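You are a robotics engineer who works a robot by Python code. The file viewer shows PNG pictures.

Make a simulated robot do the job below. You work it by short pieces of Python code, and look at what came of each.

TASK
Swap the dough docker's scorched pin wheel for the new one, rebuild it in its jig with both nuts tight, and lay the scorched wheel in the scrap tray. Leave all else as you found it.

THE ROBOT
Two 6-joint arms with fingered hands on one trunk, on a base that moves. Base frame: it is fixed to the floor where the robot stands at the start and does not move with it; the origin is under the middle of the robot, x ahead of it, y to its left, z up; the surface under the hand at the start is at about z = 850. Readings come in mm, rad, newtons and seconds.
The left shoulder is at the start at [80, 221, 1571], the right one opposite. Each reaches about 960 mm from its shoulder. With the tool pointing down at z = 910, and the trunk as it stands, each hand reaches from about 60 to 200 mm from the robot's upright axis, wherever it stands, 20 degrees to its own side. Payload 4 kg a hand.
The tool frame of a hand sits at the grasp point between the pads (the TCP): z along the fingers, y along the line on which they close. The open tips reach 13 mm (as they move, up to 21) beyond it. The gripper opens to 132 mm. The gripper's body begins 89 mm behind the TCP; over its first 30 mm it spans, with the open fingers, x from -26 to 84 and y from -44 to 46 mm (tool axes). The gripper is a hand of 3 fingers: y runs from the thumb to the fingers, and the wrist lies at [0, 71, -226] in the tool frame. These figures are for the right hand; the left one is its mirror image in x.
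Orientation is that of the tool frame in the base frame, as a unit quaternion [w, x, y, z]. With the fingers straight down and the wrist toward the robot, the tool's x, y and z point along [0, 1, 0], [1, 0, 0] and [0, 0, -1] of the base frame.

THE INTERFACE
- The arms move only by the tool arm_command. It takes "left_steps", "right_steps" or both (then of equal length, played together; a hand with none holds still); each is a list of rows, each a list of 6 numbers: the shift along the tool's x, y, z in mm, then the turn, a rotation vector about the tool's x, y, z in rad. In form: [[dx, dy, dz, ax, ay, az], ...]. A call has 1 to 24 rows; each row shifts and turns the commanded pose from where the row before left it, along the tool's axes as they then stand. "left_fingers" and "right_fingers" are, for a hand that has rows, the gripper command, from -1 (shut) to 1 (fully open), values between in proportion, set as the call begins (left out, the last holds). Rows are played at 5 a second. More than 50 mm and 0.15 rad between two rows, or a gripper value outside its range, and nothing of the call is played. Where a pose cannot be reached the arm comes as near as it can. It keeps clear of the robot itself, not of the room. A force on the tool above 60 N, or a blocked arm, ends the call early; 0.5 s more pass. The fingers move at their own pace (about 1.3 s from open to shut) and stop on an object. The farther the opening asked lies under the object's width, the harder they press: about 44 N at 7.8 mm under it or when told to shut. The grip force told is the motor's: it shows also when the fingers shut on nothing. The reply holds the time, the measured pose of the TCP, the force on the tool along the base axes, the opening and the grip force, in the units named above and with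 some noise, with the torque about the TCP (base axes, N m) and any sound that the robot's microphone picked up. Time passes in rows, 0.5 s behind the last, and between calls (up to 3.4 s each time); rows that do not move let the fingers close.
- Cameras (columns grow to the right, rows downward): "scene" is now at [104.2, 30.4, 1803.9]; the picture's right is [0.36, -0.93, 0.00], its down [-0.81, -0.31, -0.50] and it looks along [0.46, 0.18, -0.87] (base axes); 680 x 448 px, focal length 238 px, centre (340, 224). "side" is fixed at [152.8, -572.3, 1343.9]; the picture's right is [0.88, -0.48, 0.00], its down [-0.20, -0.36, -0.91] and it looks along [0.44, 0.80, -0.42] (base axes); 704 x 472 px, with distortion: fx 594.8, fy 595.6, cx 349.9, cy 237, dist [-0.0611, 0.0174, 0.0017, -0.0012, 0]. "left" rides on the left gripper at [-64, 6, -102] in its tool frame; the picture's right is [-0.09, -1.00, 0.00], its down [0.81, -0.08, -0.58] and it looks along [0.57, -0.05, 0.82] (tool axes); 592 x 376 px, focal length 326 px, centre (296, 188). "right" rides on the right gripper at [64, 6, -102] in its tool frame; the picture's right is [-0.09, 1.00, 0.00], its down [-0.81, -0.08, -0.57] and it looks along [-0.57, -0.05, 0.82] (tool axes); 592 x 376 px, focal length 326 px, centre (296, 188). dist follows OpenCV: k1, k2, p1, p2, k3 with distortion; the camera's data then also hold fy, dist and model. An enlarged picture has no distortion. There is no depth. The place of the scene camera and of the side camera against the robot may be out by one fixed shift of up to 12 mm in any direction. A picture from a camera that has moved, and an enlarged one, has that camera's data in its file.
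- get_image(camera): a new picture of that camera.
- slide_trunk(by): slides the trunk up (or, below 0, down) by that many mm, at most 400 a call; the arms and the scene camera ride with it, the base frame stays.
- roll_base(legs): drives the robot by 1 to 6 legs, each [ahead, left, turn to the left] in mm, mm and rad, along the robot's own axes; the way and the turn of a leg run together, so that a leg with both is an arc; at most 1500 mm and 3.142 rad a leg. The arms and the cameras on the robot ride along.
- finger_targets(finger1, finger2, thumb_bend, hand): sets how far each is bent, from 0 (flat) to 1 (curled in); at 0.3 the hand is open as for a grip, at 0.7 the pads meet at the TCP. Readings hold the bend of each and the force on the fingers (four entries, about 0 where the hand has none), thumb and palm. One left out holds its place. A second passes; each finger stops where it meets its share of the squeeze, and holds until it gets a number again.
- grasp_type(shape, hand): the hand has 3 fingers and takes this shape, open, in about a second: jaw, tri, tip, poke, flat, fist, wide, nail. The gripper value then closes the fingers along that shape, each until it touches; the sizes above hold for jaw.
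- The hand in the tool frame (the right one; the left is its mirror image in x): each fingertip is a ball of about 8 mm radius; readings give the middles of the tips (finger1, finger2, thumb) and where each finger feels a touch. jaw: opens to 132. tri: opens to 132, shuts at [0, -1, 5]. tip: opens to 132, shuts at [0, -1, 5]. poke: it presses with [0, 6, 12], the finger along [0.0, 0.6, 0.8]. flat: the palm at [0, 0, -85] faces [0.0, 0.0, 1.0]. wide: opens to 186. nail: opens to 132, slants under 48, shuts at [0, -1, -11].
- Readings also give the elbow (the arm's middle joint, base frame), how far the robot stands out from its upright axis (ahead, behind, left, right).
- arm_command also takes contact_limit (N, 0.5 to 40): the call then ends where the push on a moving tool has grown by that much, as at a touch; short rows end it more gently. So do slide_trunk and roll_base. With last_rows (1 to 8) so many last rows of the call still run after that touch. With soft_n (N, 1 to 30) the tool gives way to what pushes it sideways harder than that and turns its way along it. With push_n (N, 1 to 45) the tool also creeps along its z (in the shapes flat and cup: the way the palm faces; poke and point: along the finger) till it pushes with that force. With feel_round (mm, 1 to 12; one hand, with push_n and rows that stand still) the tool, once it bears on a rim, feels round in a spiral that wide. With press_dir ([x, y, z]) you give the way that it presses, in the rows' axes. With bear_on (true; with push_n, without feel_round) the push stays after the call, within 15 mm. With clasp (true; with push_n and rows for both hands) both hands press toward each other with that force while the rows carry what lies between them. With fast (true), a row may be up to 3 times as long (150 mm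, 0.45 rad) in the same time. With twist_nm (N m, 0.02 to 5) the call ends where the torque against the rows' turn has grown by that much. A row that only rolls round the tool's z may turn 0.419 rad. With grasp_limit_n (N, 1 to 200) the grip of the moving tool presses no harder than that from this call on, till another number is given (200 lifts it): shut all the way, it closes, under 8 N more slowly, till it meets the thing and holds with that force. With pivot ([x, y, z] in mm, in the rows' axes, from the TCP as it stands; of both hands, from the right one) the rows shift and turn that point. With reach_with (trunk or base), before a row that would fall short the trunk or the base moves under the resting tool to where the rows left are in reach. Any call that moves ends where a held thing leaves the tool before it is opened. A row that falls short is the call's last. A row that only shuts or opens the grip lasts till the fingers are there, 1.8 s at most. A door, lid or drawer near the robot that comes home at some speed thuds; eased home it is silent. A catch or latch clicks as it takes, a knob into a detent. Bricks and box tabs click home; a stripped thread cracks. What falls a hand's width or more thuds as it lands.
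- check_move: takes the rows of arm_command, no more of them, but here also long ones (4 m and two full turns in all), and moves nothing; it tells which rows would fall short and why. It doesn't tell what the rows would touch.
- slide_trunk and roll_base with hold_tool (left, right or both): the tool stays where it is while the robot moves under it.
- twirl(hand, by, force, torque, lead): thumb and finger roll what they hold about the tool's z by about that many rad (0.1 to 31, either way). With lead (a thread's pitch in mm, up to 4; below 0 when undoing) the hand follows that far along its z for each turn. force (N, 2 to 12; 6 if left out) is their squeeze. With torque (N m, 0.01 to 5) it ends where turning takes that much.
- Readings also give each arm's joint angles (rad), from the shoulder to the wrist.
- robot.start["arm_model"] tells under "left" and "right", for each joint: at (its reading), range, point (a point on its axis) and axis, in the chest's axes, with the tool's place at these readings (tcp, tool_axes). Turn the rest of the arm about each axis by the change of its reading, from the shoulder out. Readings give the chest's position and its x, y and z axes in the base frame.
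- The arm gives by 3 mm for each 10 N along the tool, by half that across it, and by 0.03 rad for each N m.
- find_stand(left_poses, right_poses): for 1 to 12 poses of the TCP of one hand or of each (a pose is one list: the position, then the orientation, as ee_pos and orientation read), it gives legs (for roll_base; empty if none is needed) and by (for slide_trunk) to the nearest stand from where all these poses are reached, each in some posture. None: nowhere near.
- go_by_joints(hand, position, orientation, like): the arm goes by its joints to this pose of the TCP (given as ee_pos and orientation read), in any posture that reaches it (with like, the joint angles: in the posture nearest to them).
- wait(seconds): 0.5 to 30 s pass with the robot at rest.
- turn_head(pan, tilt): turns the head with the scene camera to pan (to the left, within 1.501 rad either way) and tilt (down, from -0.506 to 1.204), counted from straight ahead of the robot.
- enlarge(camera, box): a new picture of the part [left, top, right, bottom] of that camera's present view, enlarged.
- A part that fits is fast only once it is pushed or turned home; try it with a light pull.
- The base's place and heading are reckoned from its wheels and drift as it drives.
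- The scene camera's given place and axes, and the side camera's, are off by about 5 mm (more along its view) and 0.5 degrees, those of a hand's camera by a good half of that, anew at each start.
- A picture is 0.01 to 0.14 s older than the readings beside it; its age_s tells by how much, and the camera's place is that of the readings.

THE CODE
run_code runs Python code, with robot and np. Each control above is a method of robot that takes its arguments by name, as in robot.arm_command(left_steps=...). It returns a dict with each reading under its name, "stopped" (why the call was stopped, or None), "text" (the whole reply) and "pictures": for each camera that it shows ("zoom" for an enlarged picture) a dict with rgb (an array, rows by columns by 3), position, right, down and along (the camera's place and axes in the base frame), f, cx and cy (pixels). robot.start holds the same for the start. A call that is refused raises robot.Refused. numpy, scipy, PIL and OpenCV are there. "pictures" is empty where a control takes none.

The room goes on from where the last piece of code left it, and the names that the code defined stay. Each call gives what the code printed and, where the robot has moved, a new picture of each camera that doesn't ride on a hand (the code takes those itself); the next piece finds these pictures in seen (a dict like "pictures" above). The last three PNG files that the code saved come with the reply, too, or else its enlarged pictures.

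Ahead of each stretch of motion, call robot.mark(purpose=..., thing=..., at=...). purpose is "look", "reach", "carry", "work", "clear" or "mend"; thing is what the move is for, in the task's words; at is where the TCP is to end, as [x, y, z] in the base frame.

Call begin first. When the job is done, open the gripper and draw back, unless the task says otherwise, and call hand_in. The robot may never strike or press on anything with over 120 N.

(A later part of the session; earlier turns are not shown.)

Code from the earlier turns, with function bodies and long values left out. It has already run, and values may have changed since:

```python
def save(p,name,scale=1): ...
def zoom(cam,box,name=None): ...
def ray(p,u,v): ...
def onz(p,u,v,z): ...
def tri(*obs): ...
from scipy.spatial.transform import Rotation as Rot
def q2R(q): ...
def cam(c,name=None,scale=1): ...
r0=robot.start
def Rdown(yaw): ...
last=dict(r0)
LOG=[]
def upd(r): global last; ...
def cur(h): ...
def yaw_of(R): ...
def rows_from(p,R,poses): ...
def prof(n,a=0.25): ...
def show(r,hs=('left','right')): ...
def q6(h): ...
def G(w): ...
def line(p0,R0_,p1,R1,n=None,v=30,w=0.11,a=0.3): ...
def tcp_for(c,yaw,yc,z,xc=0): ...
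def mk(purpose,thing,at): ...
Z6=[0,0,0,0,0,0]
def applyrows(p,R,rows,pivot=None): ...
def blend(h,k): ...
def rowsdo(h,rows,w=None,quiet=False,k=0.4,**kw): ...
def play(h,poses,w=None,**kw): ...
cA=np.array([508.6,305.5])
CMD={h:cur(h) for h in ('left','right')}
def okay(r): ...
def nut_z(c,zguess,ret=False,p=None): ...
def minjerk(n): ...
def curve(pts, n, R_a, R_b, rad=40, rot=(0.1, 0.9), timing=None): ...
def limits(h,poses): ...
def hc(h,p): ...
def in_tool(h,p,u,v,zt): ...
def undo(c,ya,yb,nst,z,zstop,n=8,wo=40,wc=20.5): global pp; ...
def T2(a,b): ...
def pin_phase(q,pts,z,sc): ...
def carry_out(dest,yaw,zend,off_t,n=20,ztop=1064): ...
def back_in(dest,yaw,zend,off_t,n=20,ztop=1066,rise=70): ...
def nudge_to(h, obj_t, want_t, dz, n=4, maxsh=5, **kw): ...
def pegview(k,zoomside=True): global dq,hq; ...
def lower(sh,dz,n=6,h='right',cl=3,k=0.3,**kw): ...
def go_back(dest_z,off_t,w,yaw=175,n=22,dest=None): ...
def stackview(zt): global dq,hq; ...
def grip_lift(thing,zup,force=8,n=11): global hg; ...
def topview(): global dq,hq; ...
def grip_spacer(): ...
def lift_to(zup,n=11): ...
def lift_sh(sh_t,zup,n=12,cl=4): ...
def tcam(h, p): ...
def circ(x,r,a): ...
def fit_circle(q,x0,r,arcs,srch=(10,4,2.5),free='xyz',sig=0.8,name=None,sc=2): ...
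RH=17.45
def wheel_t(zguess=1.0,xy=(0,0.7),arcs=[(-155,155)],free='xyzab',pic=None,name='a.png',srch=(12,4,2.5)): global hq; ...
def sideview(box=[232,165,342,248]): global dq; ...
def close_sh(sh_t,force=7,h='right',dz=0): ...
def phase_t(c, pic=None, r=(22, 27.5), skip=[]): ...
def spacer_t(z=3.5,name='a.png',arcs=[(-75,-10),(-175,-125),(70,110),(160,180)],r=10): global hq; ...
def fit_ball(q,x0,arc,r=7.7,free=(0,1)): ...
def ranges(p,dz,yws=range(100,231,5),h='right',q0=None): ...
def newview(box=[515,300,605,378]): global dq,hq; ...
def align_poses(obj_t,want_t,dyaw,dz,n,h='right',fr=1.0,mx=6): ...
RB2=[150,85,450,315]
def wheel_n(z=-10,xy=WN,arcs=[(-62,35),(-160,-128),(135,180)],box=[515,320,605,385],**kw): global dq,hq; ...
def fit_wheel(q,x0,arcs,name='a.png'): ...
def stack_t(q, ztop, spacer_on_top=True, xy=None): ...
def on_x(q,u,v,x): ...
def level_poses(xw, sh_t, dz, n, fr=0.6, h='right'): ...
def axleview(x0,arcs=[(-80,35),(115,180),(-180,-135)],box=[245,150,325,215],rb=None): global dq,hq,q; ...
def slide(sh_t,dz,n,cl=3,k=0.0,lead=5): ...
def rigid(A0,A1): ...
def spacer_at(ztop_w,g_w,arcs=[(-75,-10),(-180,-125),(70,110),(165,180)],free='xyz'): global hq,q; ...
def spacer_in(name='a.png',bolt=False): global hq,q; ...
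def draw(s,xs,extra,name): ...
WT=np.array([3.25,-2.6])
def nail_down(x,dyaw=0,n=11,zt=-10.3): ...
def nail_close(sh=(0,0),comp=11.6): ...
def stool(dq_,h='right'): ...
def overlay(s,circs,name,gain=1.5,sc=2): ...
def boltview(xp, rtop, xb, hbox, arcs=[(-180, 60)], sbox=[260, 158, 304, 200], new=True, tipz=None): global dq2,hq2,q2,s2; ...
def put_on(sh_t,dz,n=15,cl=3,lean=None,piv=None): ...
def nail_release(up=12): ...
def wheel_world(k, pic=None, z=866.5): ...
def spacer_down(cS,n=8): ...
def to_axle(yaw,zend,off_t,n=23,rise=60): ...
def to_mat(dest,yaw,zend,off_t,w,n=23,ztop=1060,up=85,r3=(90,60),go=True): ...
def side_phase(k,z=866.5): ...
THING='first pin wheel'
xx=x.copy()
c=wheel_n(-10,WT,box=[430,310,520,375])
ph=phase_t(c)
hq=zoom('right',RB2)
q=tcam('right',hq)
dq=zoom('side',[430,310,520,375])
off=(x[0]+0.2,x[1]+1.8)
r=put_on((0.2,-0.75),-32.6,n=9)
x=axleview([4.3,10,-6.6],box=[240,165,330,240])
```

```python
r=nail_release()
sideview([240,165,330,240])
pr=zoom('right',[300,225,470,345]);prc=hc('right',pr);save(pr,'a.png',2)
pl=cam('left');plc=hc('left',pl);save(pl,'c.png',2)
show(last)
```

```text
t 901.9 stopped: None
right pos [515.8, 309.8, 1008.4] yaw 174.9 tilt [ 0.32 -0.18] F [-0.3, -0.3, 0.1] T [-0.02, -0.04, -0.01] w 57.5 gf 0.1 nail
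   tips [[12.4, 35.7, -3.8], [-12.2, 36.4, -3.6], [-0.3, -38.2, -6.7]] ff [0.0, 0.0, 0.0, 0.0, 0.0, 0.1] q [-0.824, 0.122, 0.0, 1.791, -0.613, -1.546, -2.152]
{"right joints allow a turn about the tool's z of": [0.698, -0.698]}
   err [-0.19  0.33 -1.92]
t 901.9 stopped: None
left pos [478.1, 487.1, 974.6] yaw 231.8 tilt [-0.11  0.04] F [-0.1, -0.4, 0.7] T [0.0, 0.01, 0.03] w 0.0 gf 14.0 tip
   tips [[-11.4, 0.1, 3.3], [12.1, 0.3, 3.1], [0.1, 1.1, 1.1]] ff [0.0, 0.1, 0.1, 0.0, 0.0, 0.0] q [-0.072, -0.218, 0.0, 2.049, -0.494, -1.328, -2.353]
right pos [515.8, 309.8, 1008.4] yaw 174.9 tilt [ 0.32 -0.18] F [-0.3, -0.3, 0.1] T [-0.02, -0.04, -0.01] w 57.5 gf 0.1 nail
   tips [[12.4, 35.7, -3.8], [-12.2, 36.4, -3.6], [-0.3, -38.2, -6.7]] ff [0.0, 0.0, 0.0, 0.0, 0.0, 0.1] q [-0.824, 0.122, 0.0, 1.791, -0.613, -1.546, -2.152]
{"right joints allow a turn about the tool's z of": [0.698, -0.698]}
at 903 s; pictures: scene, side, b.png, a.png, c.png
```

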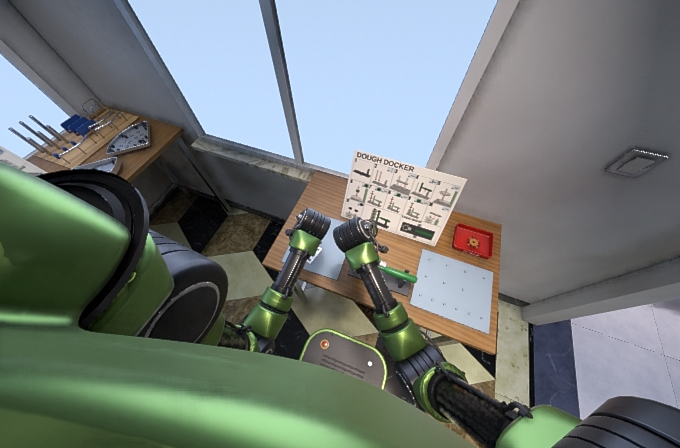

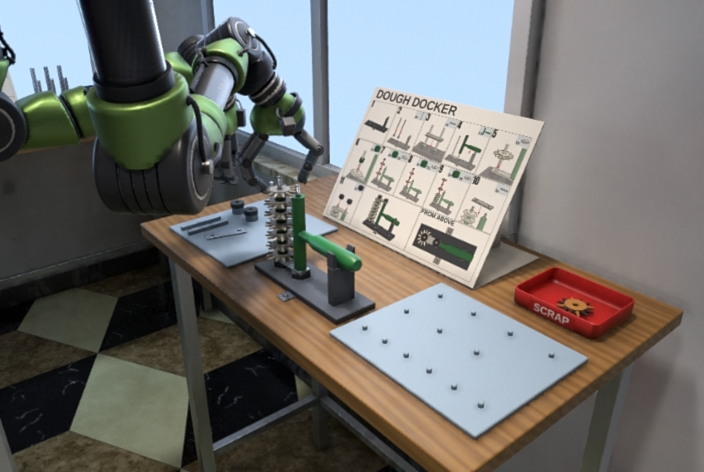

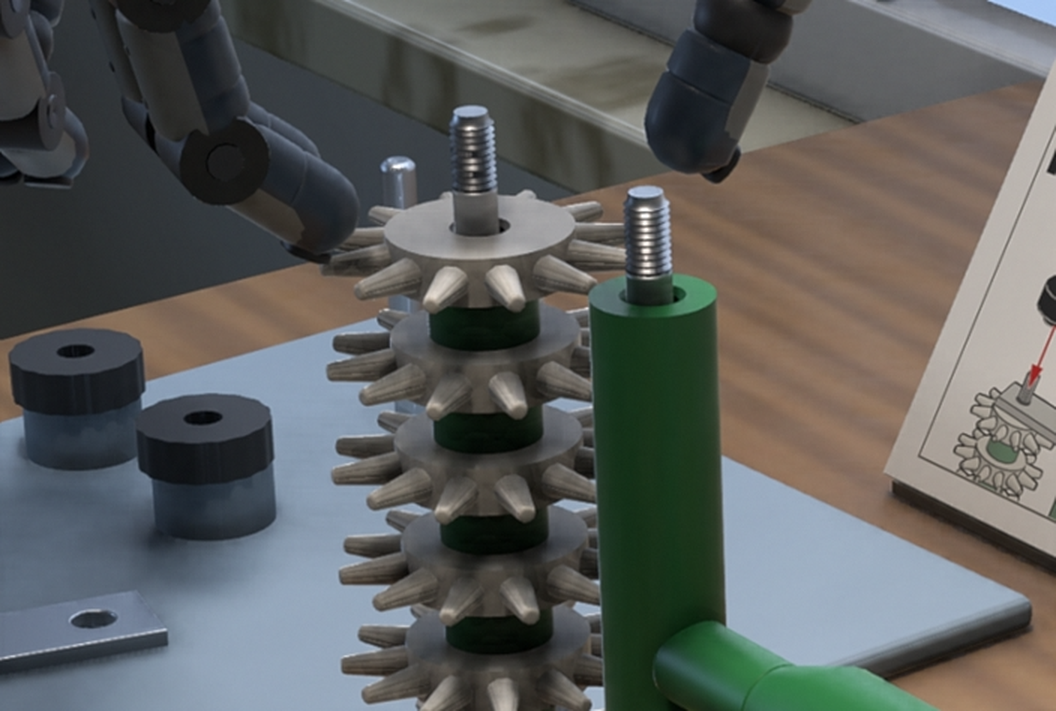

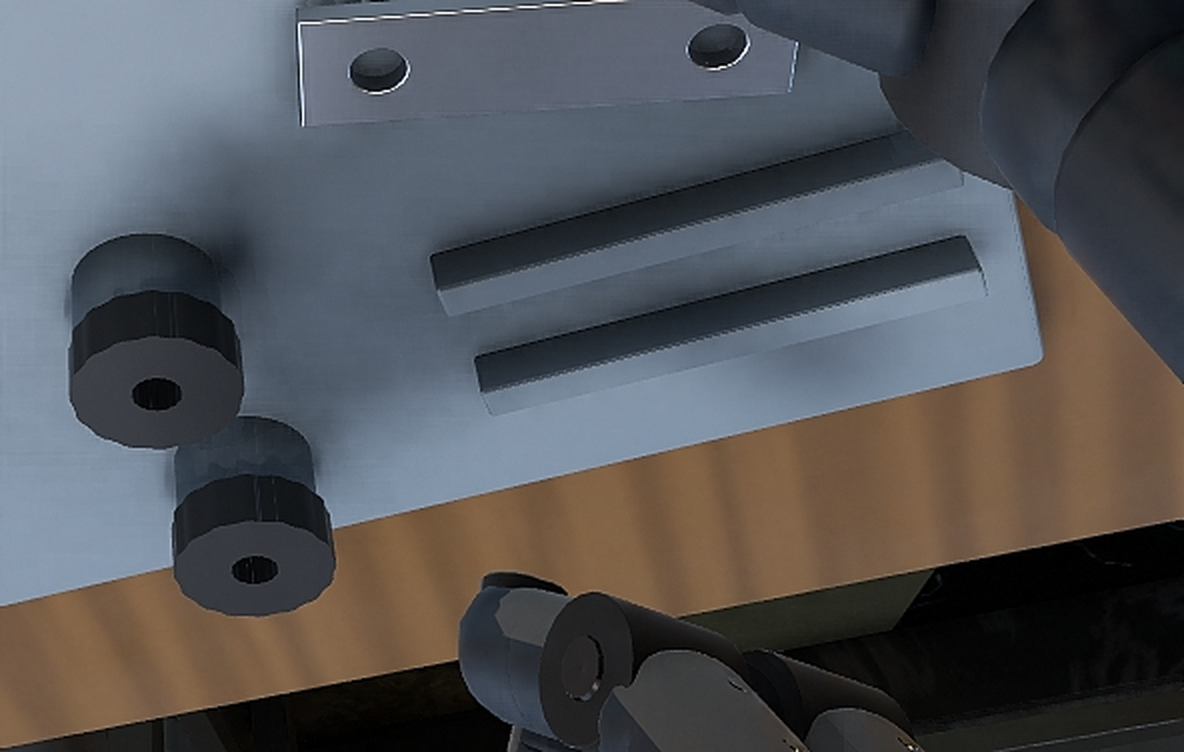

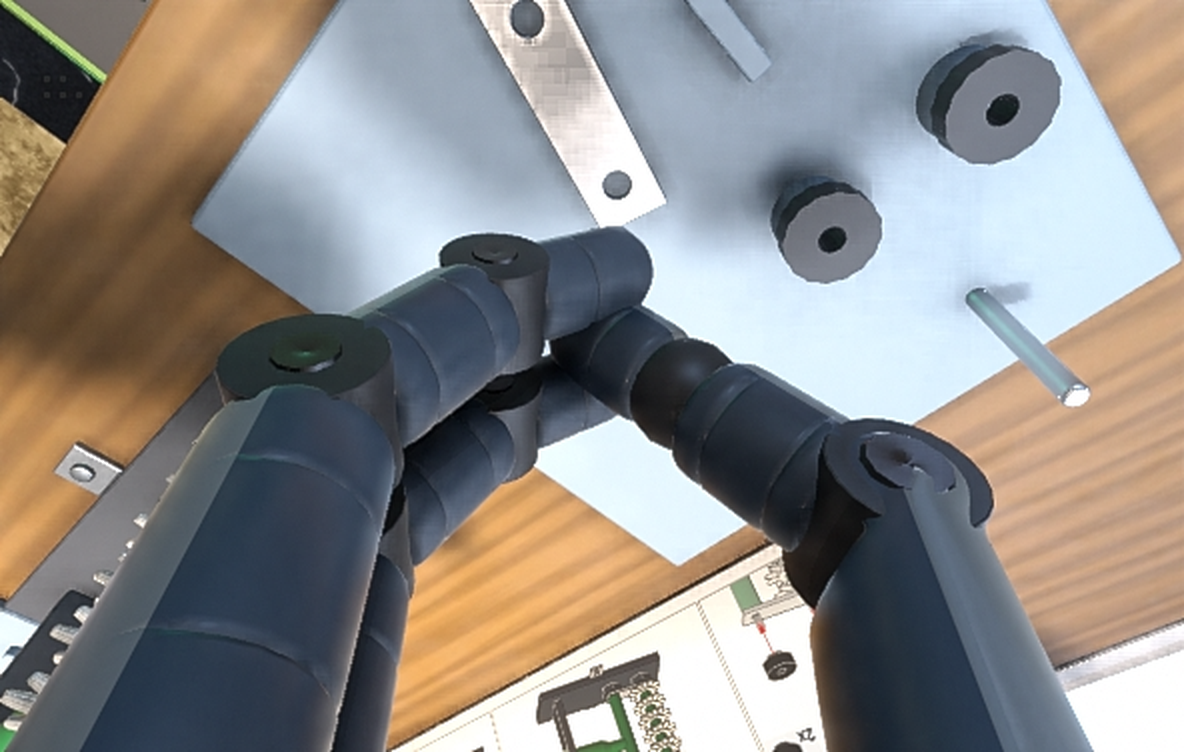

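```python
print([ (uv,np.round(onz(prc,uv[0]/2,uv[1]/2,861.5),1)) for uv in [(379,71),(718,46),(298,22),(303,127),(794,92)]])
print([ (uv,np.round(onz(plc,uv[0]/2,uv[1]/2,861.5),1)) for uv in [(617,185),(527,18),(666,202)]])
print('rail base',onz(prc,430/2,257/2,858),onz(prc,900/2,131/2,858))
print('rail top',tri((prc,437/2,290/2),(plc,752/2,81/2)))
print(tri((prc,379/2,71/2),(plc,617/2,185/2)),tri((prc,718/2,46/2),(plc,527/2,18/2)))
ql=q6('left')
for dz in (0,58):
    print(dz,'plate',ranges([462,489.5,857],dz,range(170,300,2),h='left',q0=ql),'hover',ranges([462,489.5,900],dz,range(170,300,2),h='left',q0=ql),'docker',ranges([513.5,278.5,1008],dz,range(150,300,2),h='left',q0=ql),ranges([513.5,278.5,1060],dz,range(150,300,2),h='left',q0=ql))
for l in LOG[::6]:
    if l['time_s']<330: print(l['time_s'],l['right_ee_pos'],'%.0f'%yaw_of(q2R(l['right_orientation'])),l['left_ee_pos'],l['chest position'])
print(r0['right_ee_pos'],r0['left_ee_pos'],r0['chest position'])
```

```text
[((379, 71), array([491. , 489.1, 861.5])), ((718, 46), array([435.6, 492.8, 861.5])), ((298, 22), array([503.1, 476. , 861.5])), ((303, 127), array([504.7, 500. , 861.5])), ((794, 92), array([422.9, 505.5, 861.5]))]
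[((617, 185), array([490.7, 486.8, 861.5])), ((527, 18), array([434.8, 490.7, 861.5])), ((666, 202), array([504.7, 497.6, 861.5]))]
rail base [485.2  540.28 858.  ] [403.43 521.61 858.  ]
rail top (array([484.64, 537.88, 867.29]), [0.68, 0.68])
(array([490.64, 487.15, 863.26]), [0.45, 0.45]) (array([435.34, 491.08, 863.  ]), [0.68, 0.68])
0 plate (206, 298) hover (206, 298) docker (176, 246) (178, 234)
58 plate (204, 298) hover (204, 298) docker (174, 258) (176, 246)
0.9 [567.1, 23.7, 986.3] 360 [284.5, 728.7, 1037.6] [3.7, 3.4, 1571.6]
15.8 [537.4, 13.4, 1021.3] 150 [510.7, 305.4, 1027.4] [100.0, 166.9, 1523.2]
79.6 [537.4, 12.7, 1019.9] 150 [511.0, 306.0, 1027.1] [100.3, 167.2, 1522.8]
86.8 [537.2, 12.7, 1019.9] 150 [511.2, 306.1, 1025.8] [101.9, 165.7, 1524.5]
99.0 [536.3, 14.1, 1077.4] 150 [456.8, 281.1, 1093.0] [100.6, 166.5, 1581.8]
115.9 [536.2, 13.8, 1077.8] 150 [509.3, 307.1, 1027.7] [100.6, 165.9, 1580.6]
134.1 [536.3, 14.1, 1077.8] 150 [482.7, 294.0, 1026.5] [100.1, 166.9, 1580.0]
150.9 [536.5, 14.1, 1077.7] 150 [509.2, 305.2, 1028.4] [102.1, 166.2, 1581.8]
168.6 [536.5, 14.2, 1077.8] 150 [510.9, 306.6, 1028.5] [101.9, 166.3, 1581.8]
183.3 [536.5, 14.2, 1077.7] 150 [511.5, 306.4, 1029.6] [100.0, 167.0, 1581.6]
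197.2 [536.3, 14.2, 1077.8] 150 [510.2, 304.2, 1030.7] [100.1, 166.5, 1581.7]
211.4 [536.5, 14.2, 1077.7] 150 [511.6, 305.2, 1028.8] [101.1, 167.6, 1581.1]
231.5 [536.6, 14.1, 1077.7] 150 [510.4, 305.6, 1031.3] [101.6, 166.9, 1581.3]
248.4 [536.5, 14.1, 1077.7] 150 [510.0, 303.1, 1032.6] [101.0, 166.1, 1580.1]
263.5 [536.2, 14.5, 1077.9] 150 [524.8, 591.1, 912.8] [101.4, 167.0, 1580.9]
284.1 [536.5, 13.6, 1077.6] 150 [519.6, 254.2, 1028.6] [100.4, 165.3, 1581.2]
302.6 [536.3, 13.7, 1077.7] 150 [519.0, 252.9, 1027.4] [101.5, 166.2, 1580.4]
321.2 [536.3, 13.6, 1077.7] 150 [518.0, 251.6, 1027.9] [101.4, 166.1, 1580.3]
[566.9, 24.1, 986.4] [284.9, 729.1, 1037.9] [3.7, 3.4, 1571.6]
at 903 s; pictures: none, as the robot has not moved
```

```python
def both(pl_,pr_,wl=None,wr=None,k=0.4,**kw):
    rl=rows_from(*CMD['left'],pl_);rr=rows_from(*CMD['right'],pr_);a={'left_steps':[[float(v) for v in r_] for r_ in rl],'right_steps':[[float(v) for v in r_] for r_ in rr]}
    if wl is not None: a['left_fingers']=G(wl)
    if wr is not None: a['right_fingers']=G(wr)
    r=upd(robot.arm_command(**a,**kw))
    for h,rw in (('left',rl),('right',rr)):
        CMD[h]=applyrows(*CMD[h],rw,None)
        if r['stopped']: CMD[h]=cur(h)
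        else: blend(h,k)
    show(r);return r
n=18
p0,R_=CMD['right'];y=R_[:,1]*[1,1,0]
pe=np.array([545,30,1050.])
tm=np.array([0.012,0.04]+list(0.04+0.96*prof(n-2,0.3)))
PR=curve([p0,p0+y*4+[0,0,14],p0+y*4+[0,0,62],np.array([530,170,1068.]),pe],n,R_,Rdown(160),rad=[(6,6),(20,35),(50,50)],rot=(0.3,0.95),timing=tm)
cP=np.array([463.0,489.1]);p1,R1=CMD['left'];pl_e=tcp_for(cP,266.1,-1.0,900)
PL=[(p1,R1)]*5+line(p1,R1,pl_e,Rdown(266.1),n=n-5)
print(limits('right',PR),limits('left',PL));print(np.round([p_ for p_,_ in PR[:7]]))
mk('reach','top plate',pl_e)
r=both(PL,PR,wr=132,grasp_limit_n=200)
r=upd(robot.grasp_type(shape='nail',hand='left'))
pl=cam('left');save(pl,'a.png',2);sideview([240,165,330,240])
```

```text
(np.float64(28.7), np.float64(0.034), np.float64(0.3), np.float64(0.0001)) (np.float64(8.3), np.float64(0.066), np.float64(0.49), np.float64(0.0))
[[ 515.  310. 1014.]
 [ 513.  310. 1023.]
 [ 512.  310. 1026.]
 [ 512.  310. 1035.]
 [ 512.  310. 1050.]
 [ 513.  301. 1067.]
 [ 517.  274. 1071.]]
t 907.0 stopped: None
left pos [465.0, 487.8, 899.3] yaw 265.8 tilt [ 0.11 -0.23] F [-0.1, -0.9, -0.4] T [0.01, 0.01, 0.02] w 0.0 gf 43.8 tip
   tips [[-12.1, -0.5, 3.0], [12.4, -1.5, 2.9], [-0.2, 1.3, 1.1]] ff [0.0, 0.0, 0.0, 0.1, 0.0, 0.1] q [-0.12, -0.164, 0.0, 1.784, -0.689, -1.522, -1.702]
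right pos [543.2, 30.3, 1050.6] yaw 159.9 tilt [-0.04  0.25] F [0.3, 1.1, -0.4] T [-0.01, 0.01, 0.03] w 132.0 gf 0.1 nail
   tips [[11.8, 74.1, 5.0], [-11.9, 74.0, 4.8], [0.2, -75.1, 3.1]] ff [0.1, 0.0, 0.1, 0.0, 0.0, 0.0] q [-0.152, -0.225, 0.0, 2.281, -0.415, -1.484, -2.545]
{"left joints allow a turn about the tool's z of": [1.047, -0.698], "right joints allow a turn about the tool's z of": [0.873, -0.349]}
at 908 s; pictures: scene, side, a.png, b.png
```

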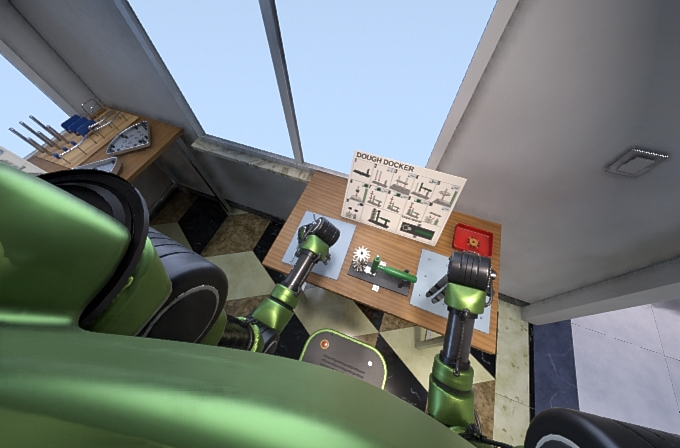

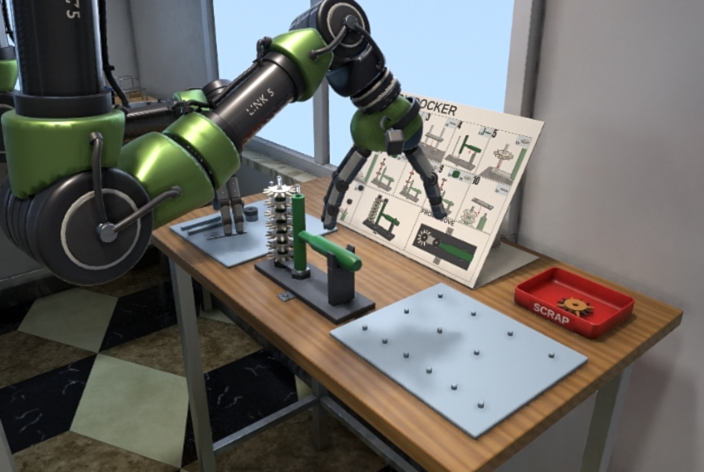

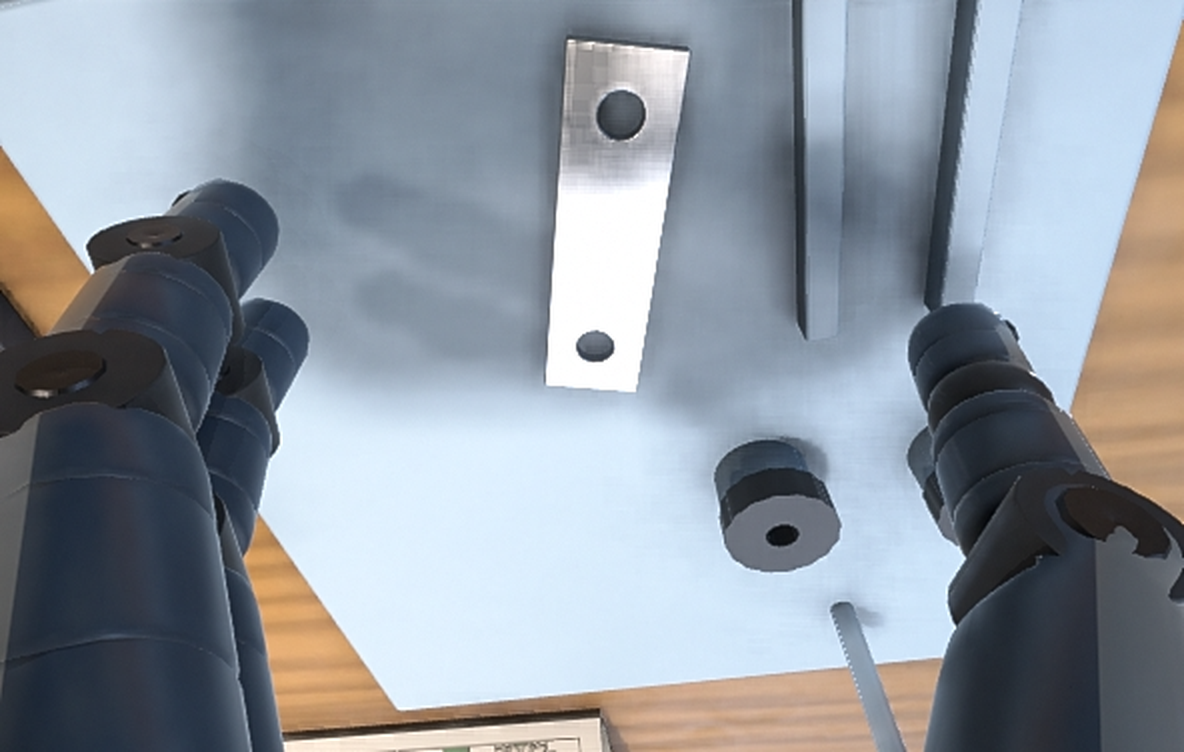

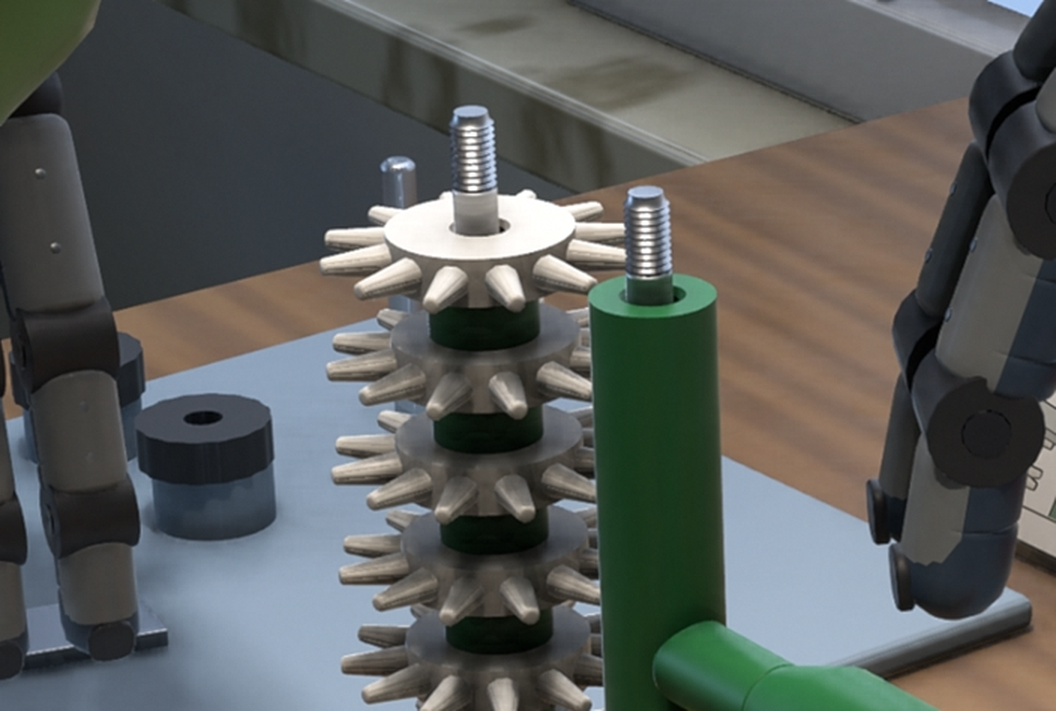

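```python
pz=zoom('left',[150,5,470,208]);qz=tcam('left',pz);save(pz,'c.png',2)
qf=tcam('left',pl)
def onzt(q_,u,v,z):
    o,d=ray(q_,u,v);return o+d*(z-o[2])/d[2]
for z in (37.5,):
    P=[onzt(qf,u/2,v/2,z) for u,v in [(621,115),(595,346),(567,40),(690,50),(637,392),(546,386)]];print(np.round(P,2),np.linalg.norm(P[0]-P[1]))
h1,e1=fit_circle(qz,P[0],4.75,[(-180,180)],free='xy',srch=(5,3));h2,e2=fit_circle(qz,P[1],4.75,[(-180,180)],free='xy',srch=(5,3));print(h1,e1,h2,e2,np.linalg.norm(h1-h2))
for rr in (4.4,4.5,4.6,4.75,4.9):
    print(rr,fit_circle(qz,h1,rr,[(-180,180)],free='xyz',srch=(3,2)),fit_circle(qz,h2,rr,[(-180,180)],free='xyz',srch=(3,2)))
```

```text
[[-30.33  -1.51  37.5 ]
 [ 25.66  -1.52  37.5 ]
 [-42.95  10.31  37.5 ]
 [-43.39 -13.28  37.5 ]
 [ 39.11 -13.98  37.5 ]
 [ 39.36  10.15  37.5 ]] 55.98652873384264
[-30.27  -1.69  37.5    0.     0.  ] 0.3059409080618477 [25.86 -1.65 37.5   0.    0.  ] 0.08944182337251033 56.13011762327601
4.4 (array([-33.18,  -0.9 ,  25.53,   0.  ,   0.  ]), 0.1849448189446753) (array([18.81, -0.95, 26.66,  0.  ,  0.  ]), 0.09955610287566391)
4.5 (array([-32.47,  -1.09,  28.43,   0.  ,   0.  ]), 0.1850885735758785) (array([20.69, -1.14, 29.54,  0.  ,  0.  ]), 0.08571368473330396)
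4.6 (array([-31.78,  -1.27,  31.27,   0.  ,   0.  ]), 0.18687015171022675) (array([22.58, -1.33, 32.45,  0.  ,  0.  ]), 0.09623976818762997)
4.75 (array([-30.73,  -1.55,  35.57,   0.  ,   0.  ]), 0.184686974581724) (array([25.38, -1.6 , 36.76,  0.  ,  0.  ]), 0.08683521972401148)
4.9 (array([-29.68,  -1.83,  39.87,   0.  ,   0.  ]), 0.18457212903955528) (array([28.24, -1.89, 41.14,  0.  ,  0.  ]), 0.0942348226958433)
at 908 s; pictures: c.png
```

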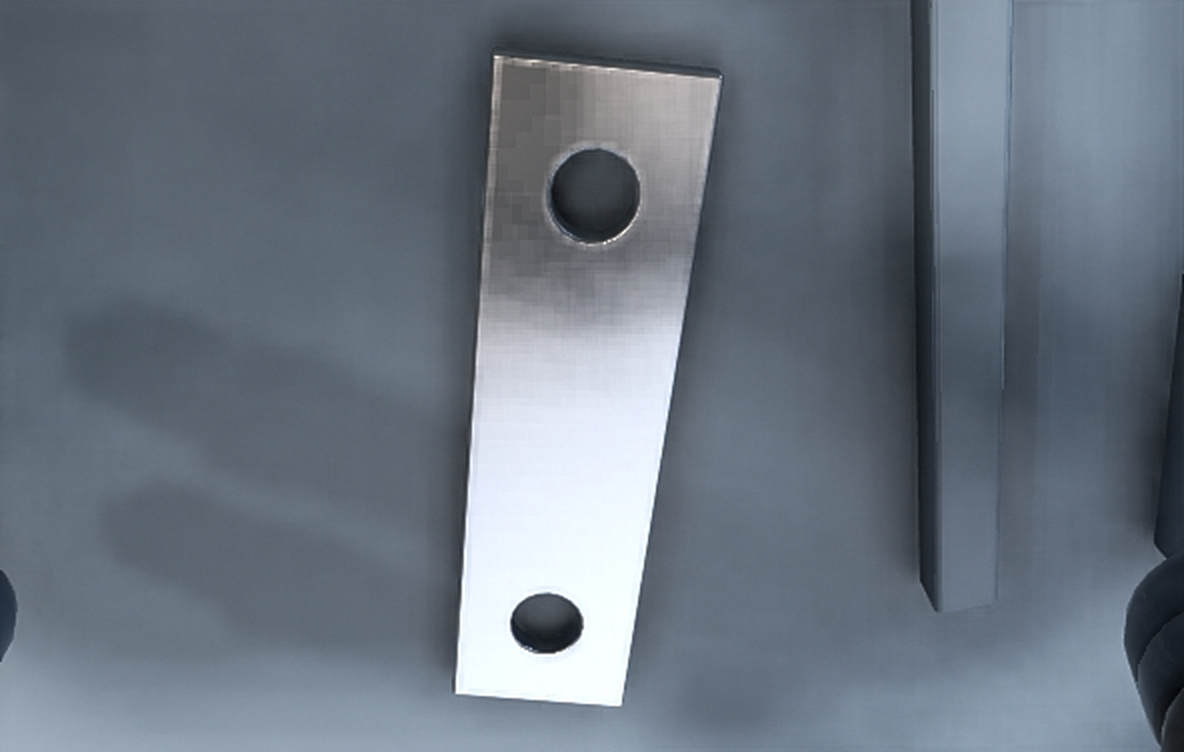

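```python
THING='top plate'
n=11;poses=align_poses([-2.2,-1.67],[0,-1.0],0,-(37.5+4.2),n,h='left',fr=0.6)
s=prof(n,0.35);poses=[(p_,R__@Rot.from_rotvec([0.02*min(1,f/0.7),0,0]).as_matrix()) for (p_,R__),f in zip(poses,s)]
p0,R_=CMD['left'];poses=[(p0+[0,0,-0.3],R_)]+poses
mk('reach',THING,poses[-1][0])
r=play('left',poses,w=36,k=0.0,contact_limit=3)
pz=zoom('left',[110,40,490,376]);save(pz,'a.png',2);dq=zoom('side',[190,205,265,255]);save(dq,'b.png',1.6)
```

```text
shift [-2.15  0.82  0.  ] turn 0 dz -41.7
t 912.3 stopped: None
left pos [463.4, 489.1, 857.6] yaw 265.8 tilt [0.16 1.14] F [0.2, -0.2, -0.8] T [-0.02, 0.01, 0.0] w 35.8 gf 0.1 nail
   tips [[-12.0, 25.6, -11.5], [11.8, 26.4, -11.4], [0.0, -26.9, -11.7]] ff [0.0, 0.0, 0.0, 0.0, 0.0, 0.0] q [-0.133, -0.157, 0.0, 1.649, -0.721, -1.429, -1.607]
{"left joints allow a turn about the tool's z of": [1.047, -1.047]}
   err [ 1.79  0.3  -0.42]
at 912 s; pictures: scene, side, a.png, b.png
```

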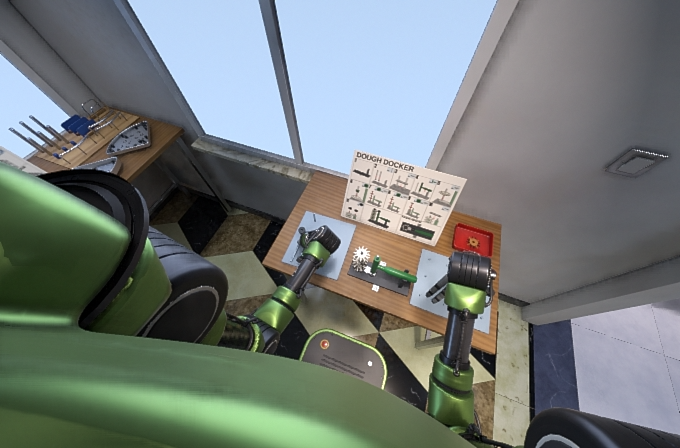

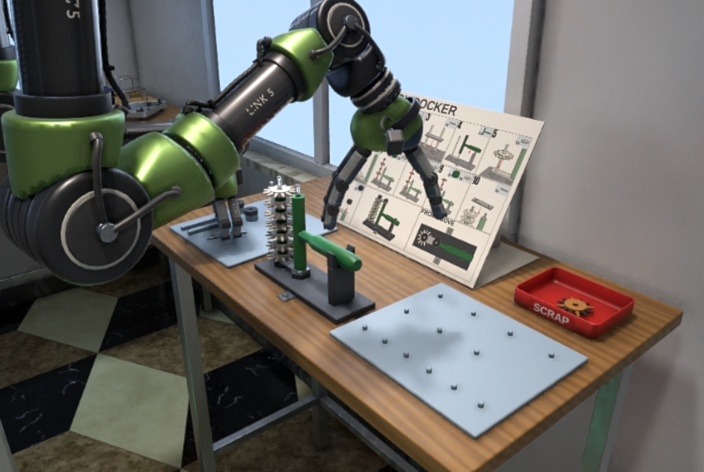

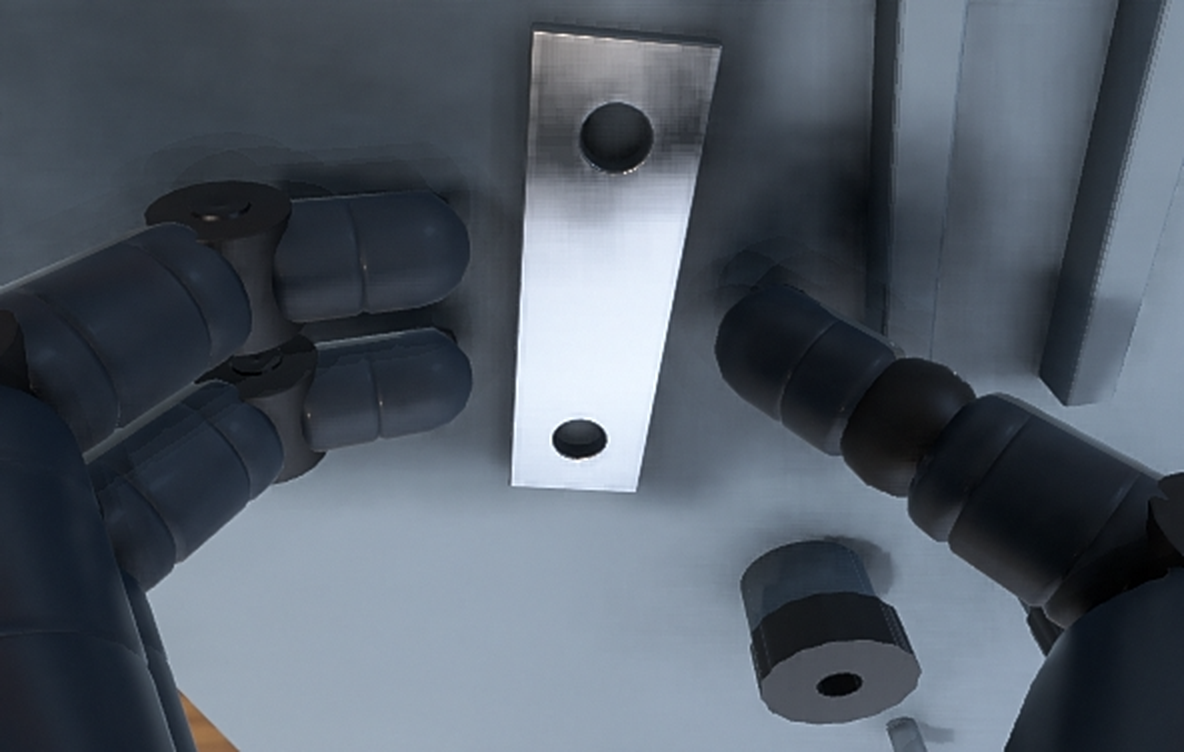

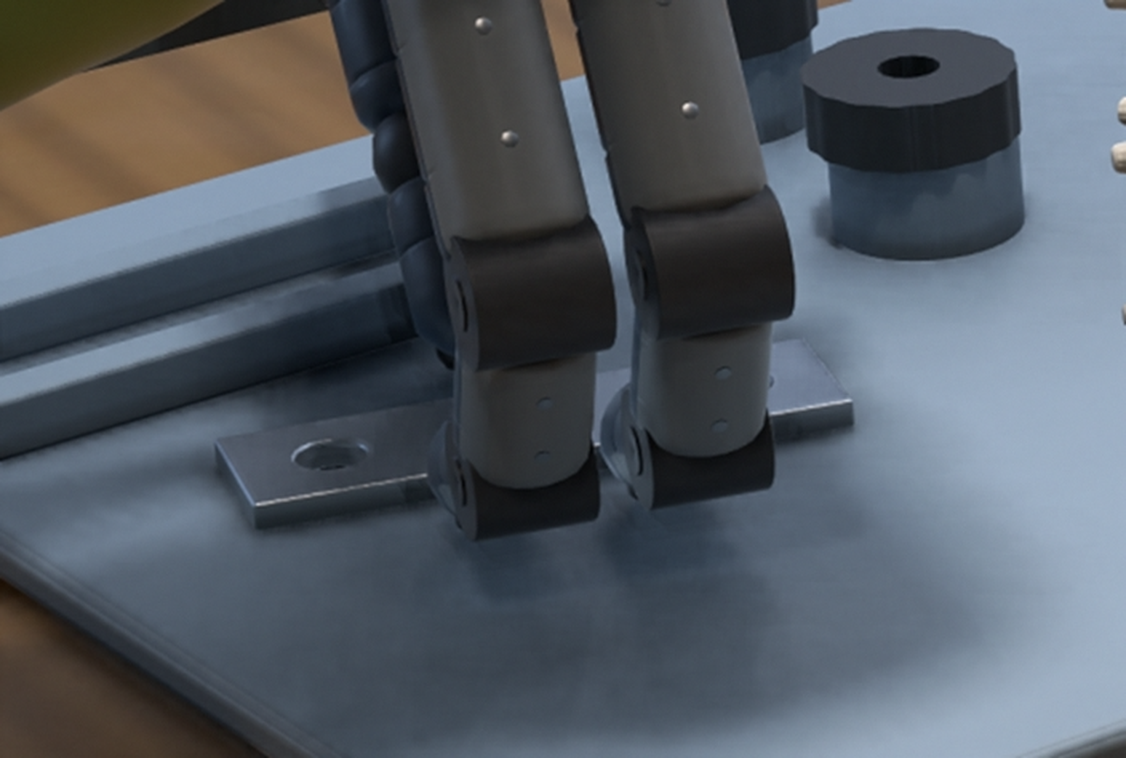

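```python
r=rowsdo('left',[Z6]*3,push_n=3)
assert r['left_ft_force'][2]>1.5
r=rowsdo('left',[Z6]*9,w=0,grasp_limit_n=6,push_n=3)
pz=zoom('left',[110,40,490,376]);save(pz,'a.png',2);dq=zoom('side',[190,205,265,255]);save(dq,'b.png',1.6)
```

```text
t 913.1 stopped: None
left pos [460.8, 487.6, 855.9] yaw 265.9 tilt [0.16 1.26] F [-0.3, 0.2, 3.7] T [0.1, 0.03, 0.01] w 36.1 gf 0.0 nail
   tips [[-12.0, 25.6, -11.5], [11.8, 26.4, -11.4], [0.0, -26.9, -11.7]] ff [0.1, 0.1, 0.0, 0.0, 3.4, 0.0] q [-0.131, -0.157, 0.0, 1.642, -0.723, -1.426, -1.602]
{'left_mean force': [0.09, 0.27, 0.68], 'left_touch': [None, None, [-0.5, -27.3, -1.3]], 'right_mean force': [0.24, 0.28, -0.19], "left joints allow a turn about the tool's z of": [1.047, -1.047]}
   err [-0.81 -1.2  -2.12]
t 915.9 stopped: None
left pos [461.8, 488.6, 856.5] yaw 265.8 tilt [0.16 1.14] F [0.9, -0.6, 1.9] T [0.01, -0.02, 0.0] w 15.5 gf 6.2 nail
   tips [[-12.6, 16.1, -11.1], [11.9, 16.6, -10.9], [0.3, -16.9, -13.3]] ff [2.2, 2.4, 0.0, 0.0, 4.9, 0.0] q [-0.131, -0.157, 0.0, 1.646, -0.721, -1.428, -1.606]
{'left_mean force': [0.06, -0.67, 3.48], 'left_touch': [[-13.7, 11.4, -4.3], [9.3, 9.8, -4.0], [1.1, -14.4, -4.1]], 'right_mean force': [0.02, -0.01, -0.09], "left joints allow a turn about the tool's z of": [1.047, -1.047]}
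   err [1.  1.  0.6]
at 916 s; pictures: scene, side, a.png, b.png
```

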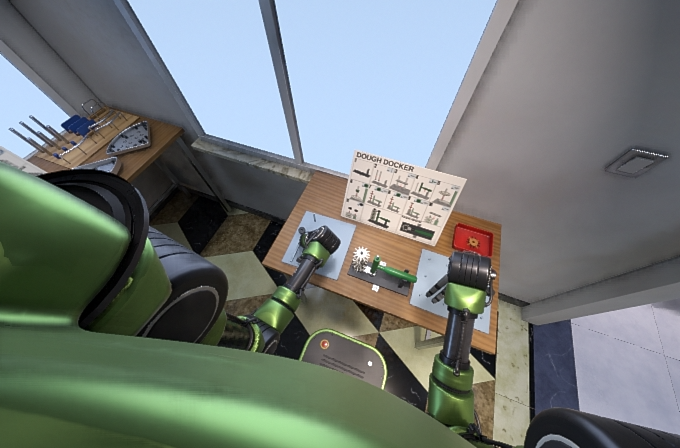

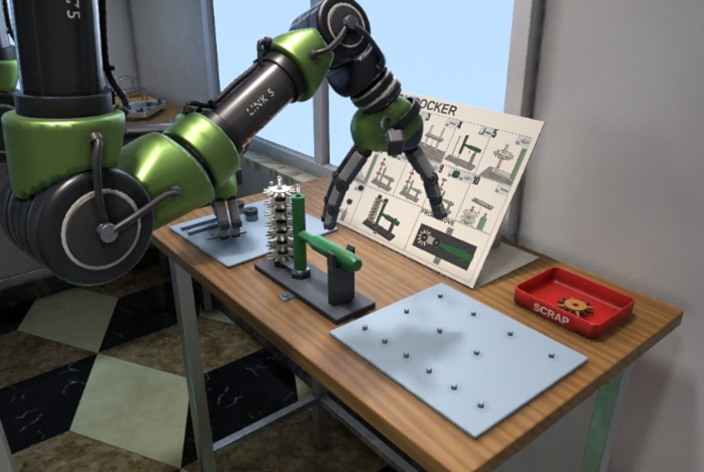

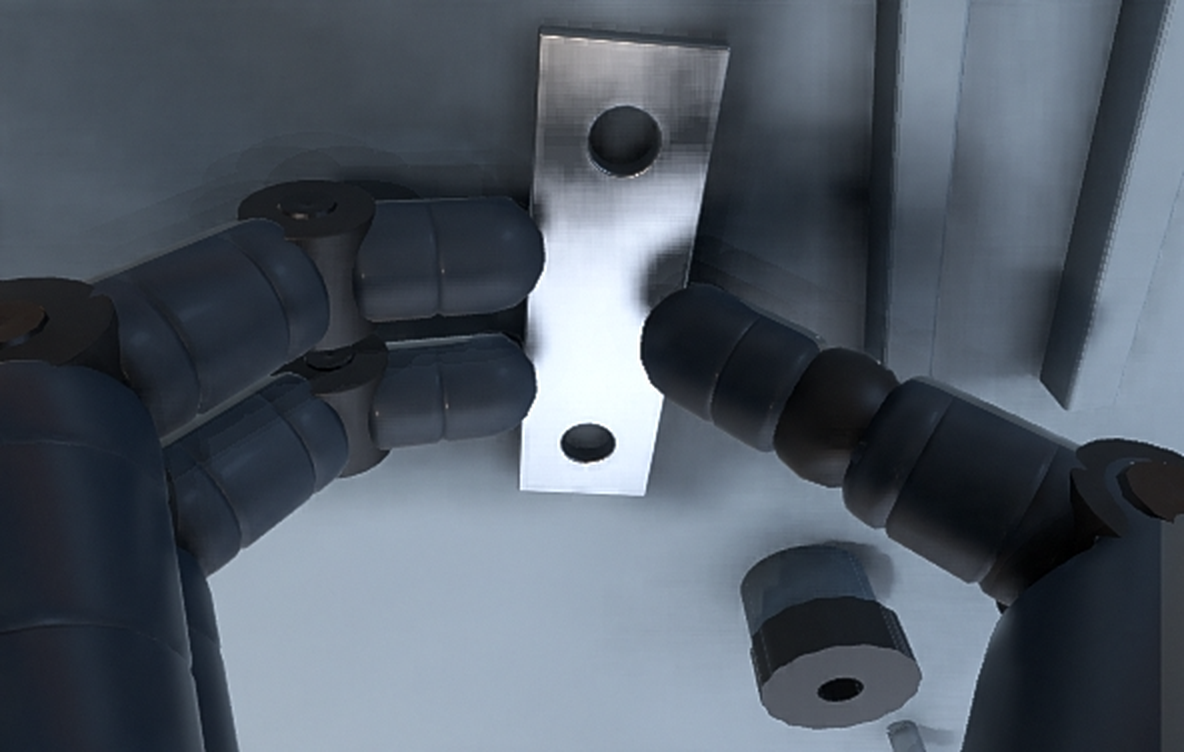

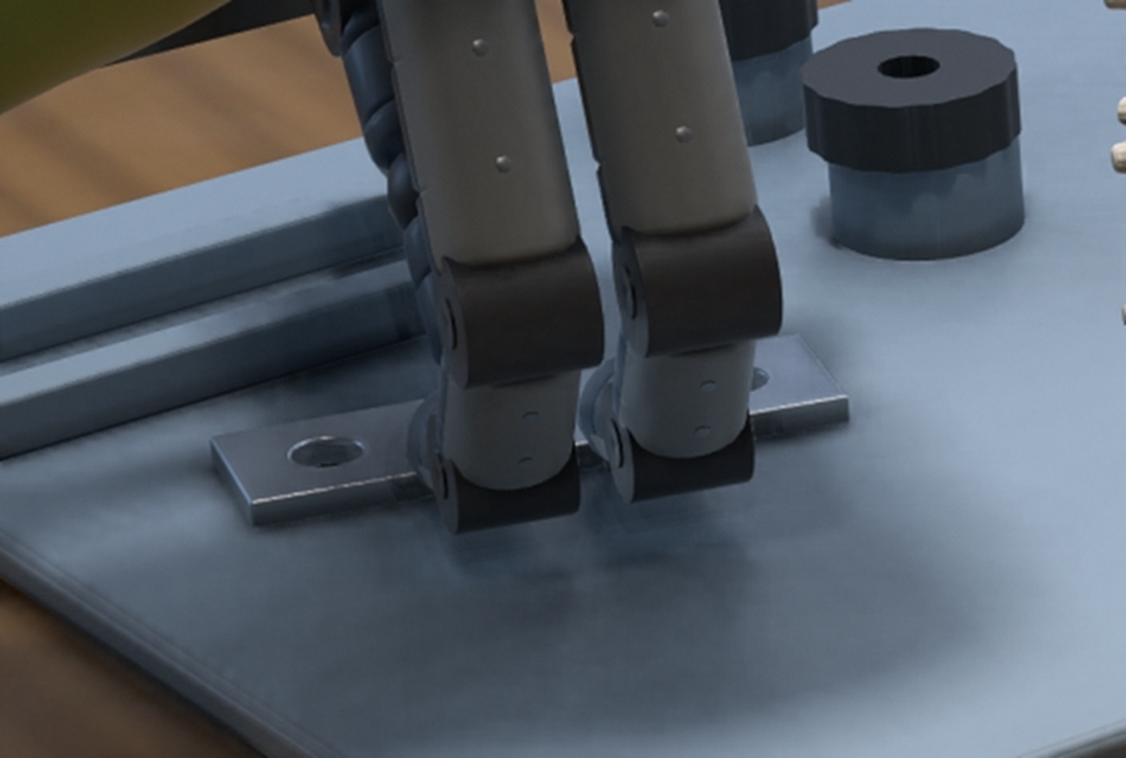

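```python
p0,R_=CMD['left'];mk('carry',THING,p0+[0,0,9])
r=play('left',[(p0+[0,0,z_],R_) for z_ in (1,3.5,7,9)],k=0.3)
pz=zoom('left',[110,40,490,376]);save(pz,'a.png',2);dq=zoom('side',[190,205,265,255]);save(dq,'b.png',1.6)
```

```text
t 917.9 stopped: None
left pos [462.0, 488.0, 864.2] yaw 266.0 tilt [0.15 1.14] F [-0.5, -0.4, -0.2] T [0.02, -0.02, -0.01] w 14.7 gf 6.6 nail
   tips [[-12.1, 16.2, -11.6], [12.0, 14.1, -10.7], [-0.5, -15.8, -12.6]] ff [2.0, 2.2, 0.0, 0.1, 4.4, 0.0] q [-0.131, -0.159, 0.0, 1.67, -0.719, -1.445, -1.62]
{'left_touch': [[-11.6, 10.2, -4.6], [10.6, 9.8, -4.0], [1.2, -14.0, -2.9]], "left joints allow a turn about the tool's z of": [1.047, -0.873]}
   err [ 0.2 -0.6 -1.3]
at 918 s; pictures: scene, side, a.png, b.png
```

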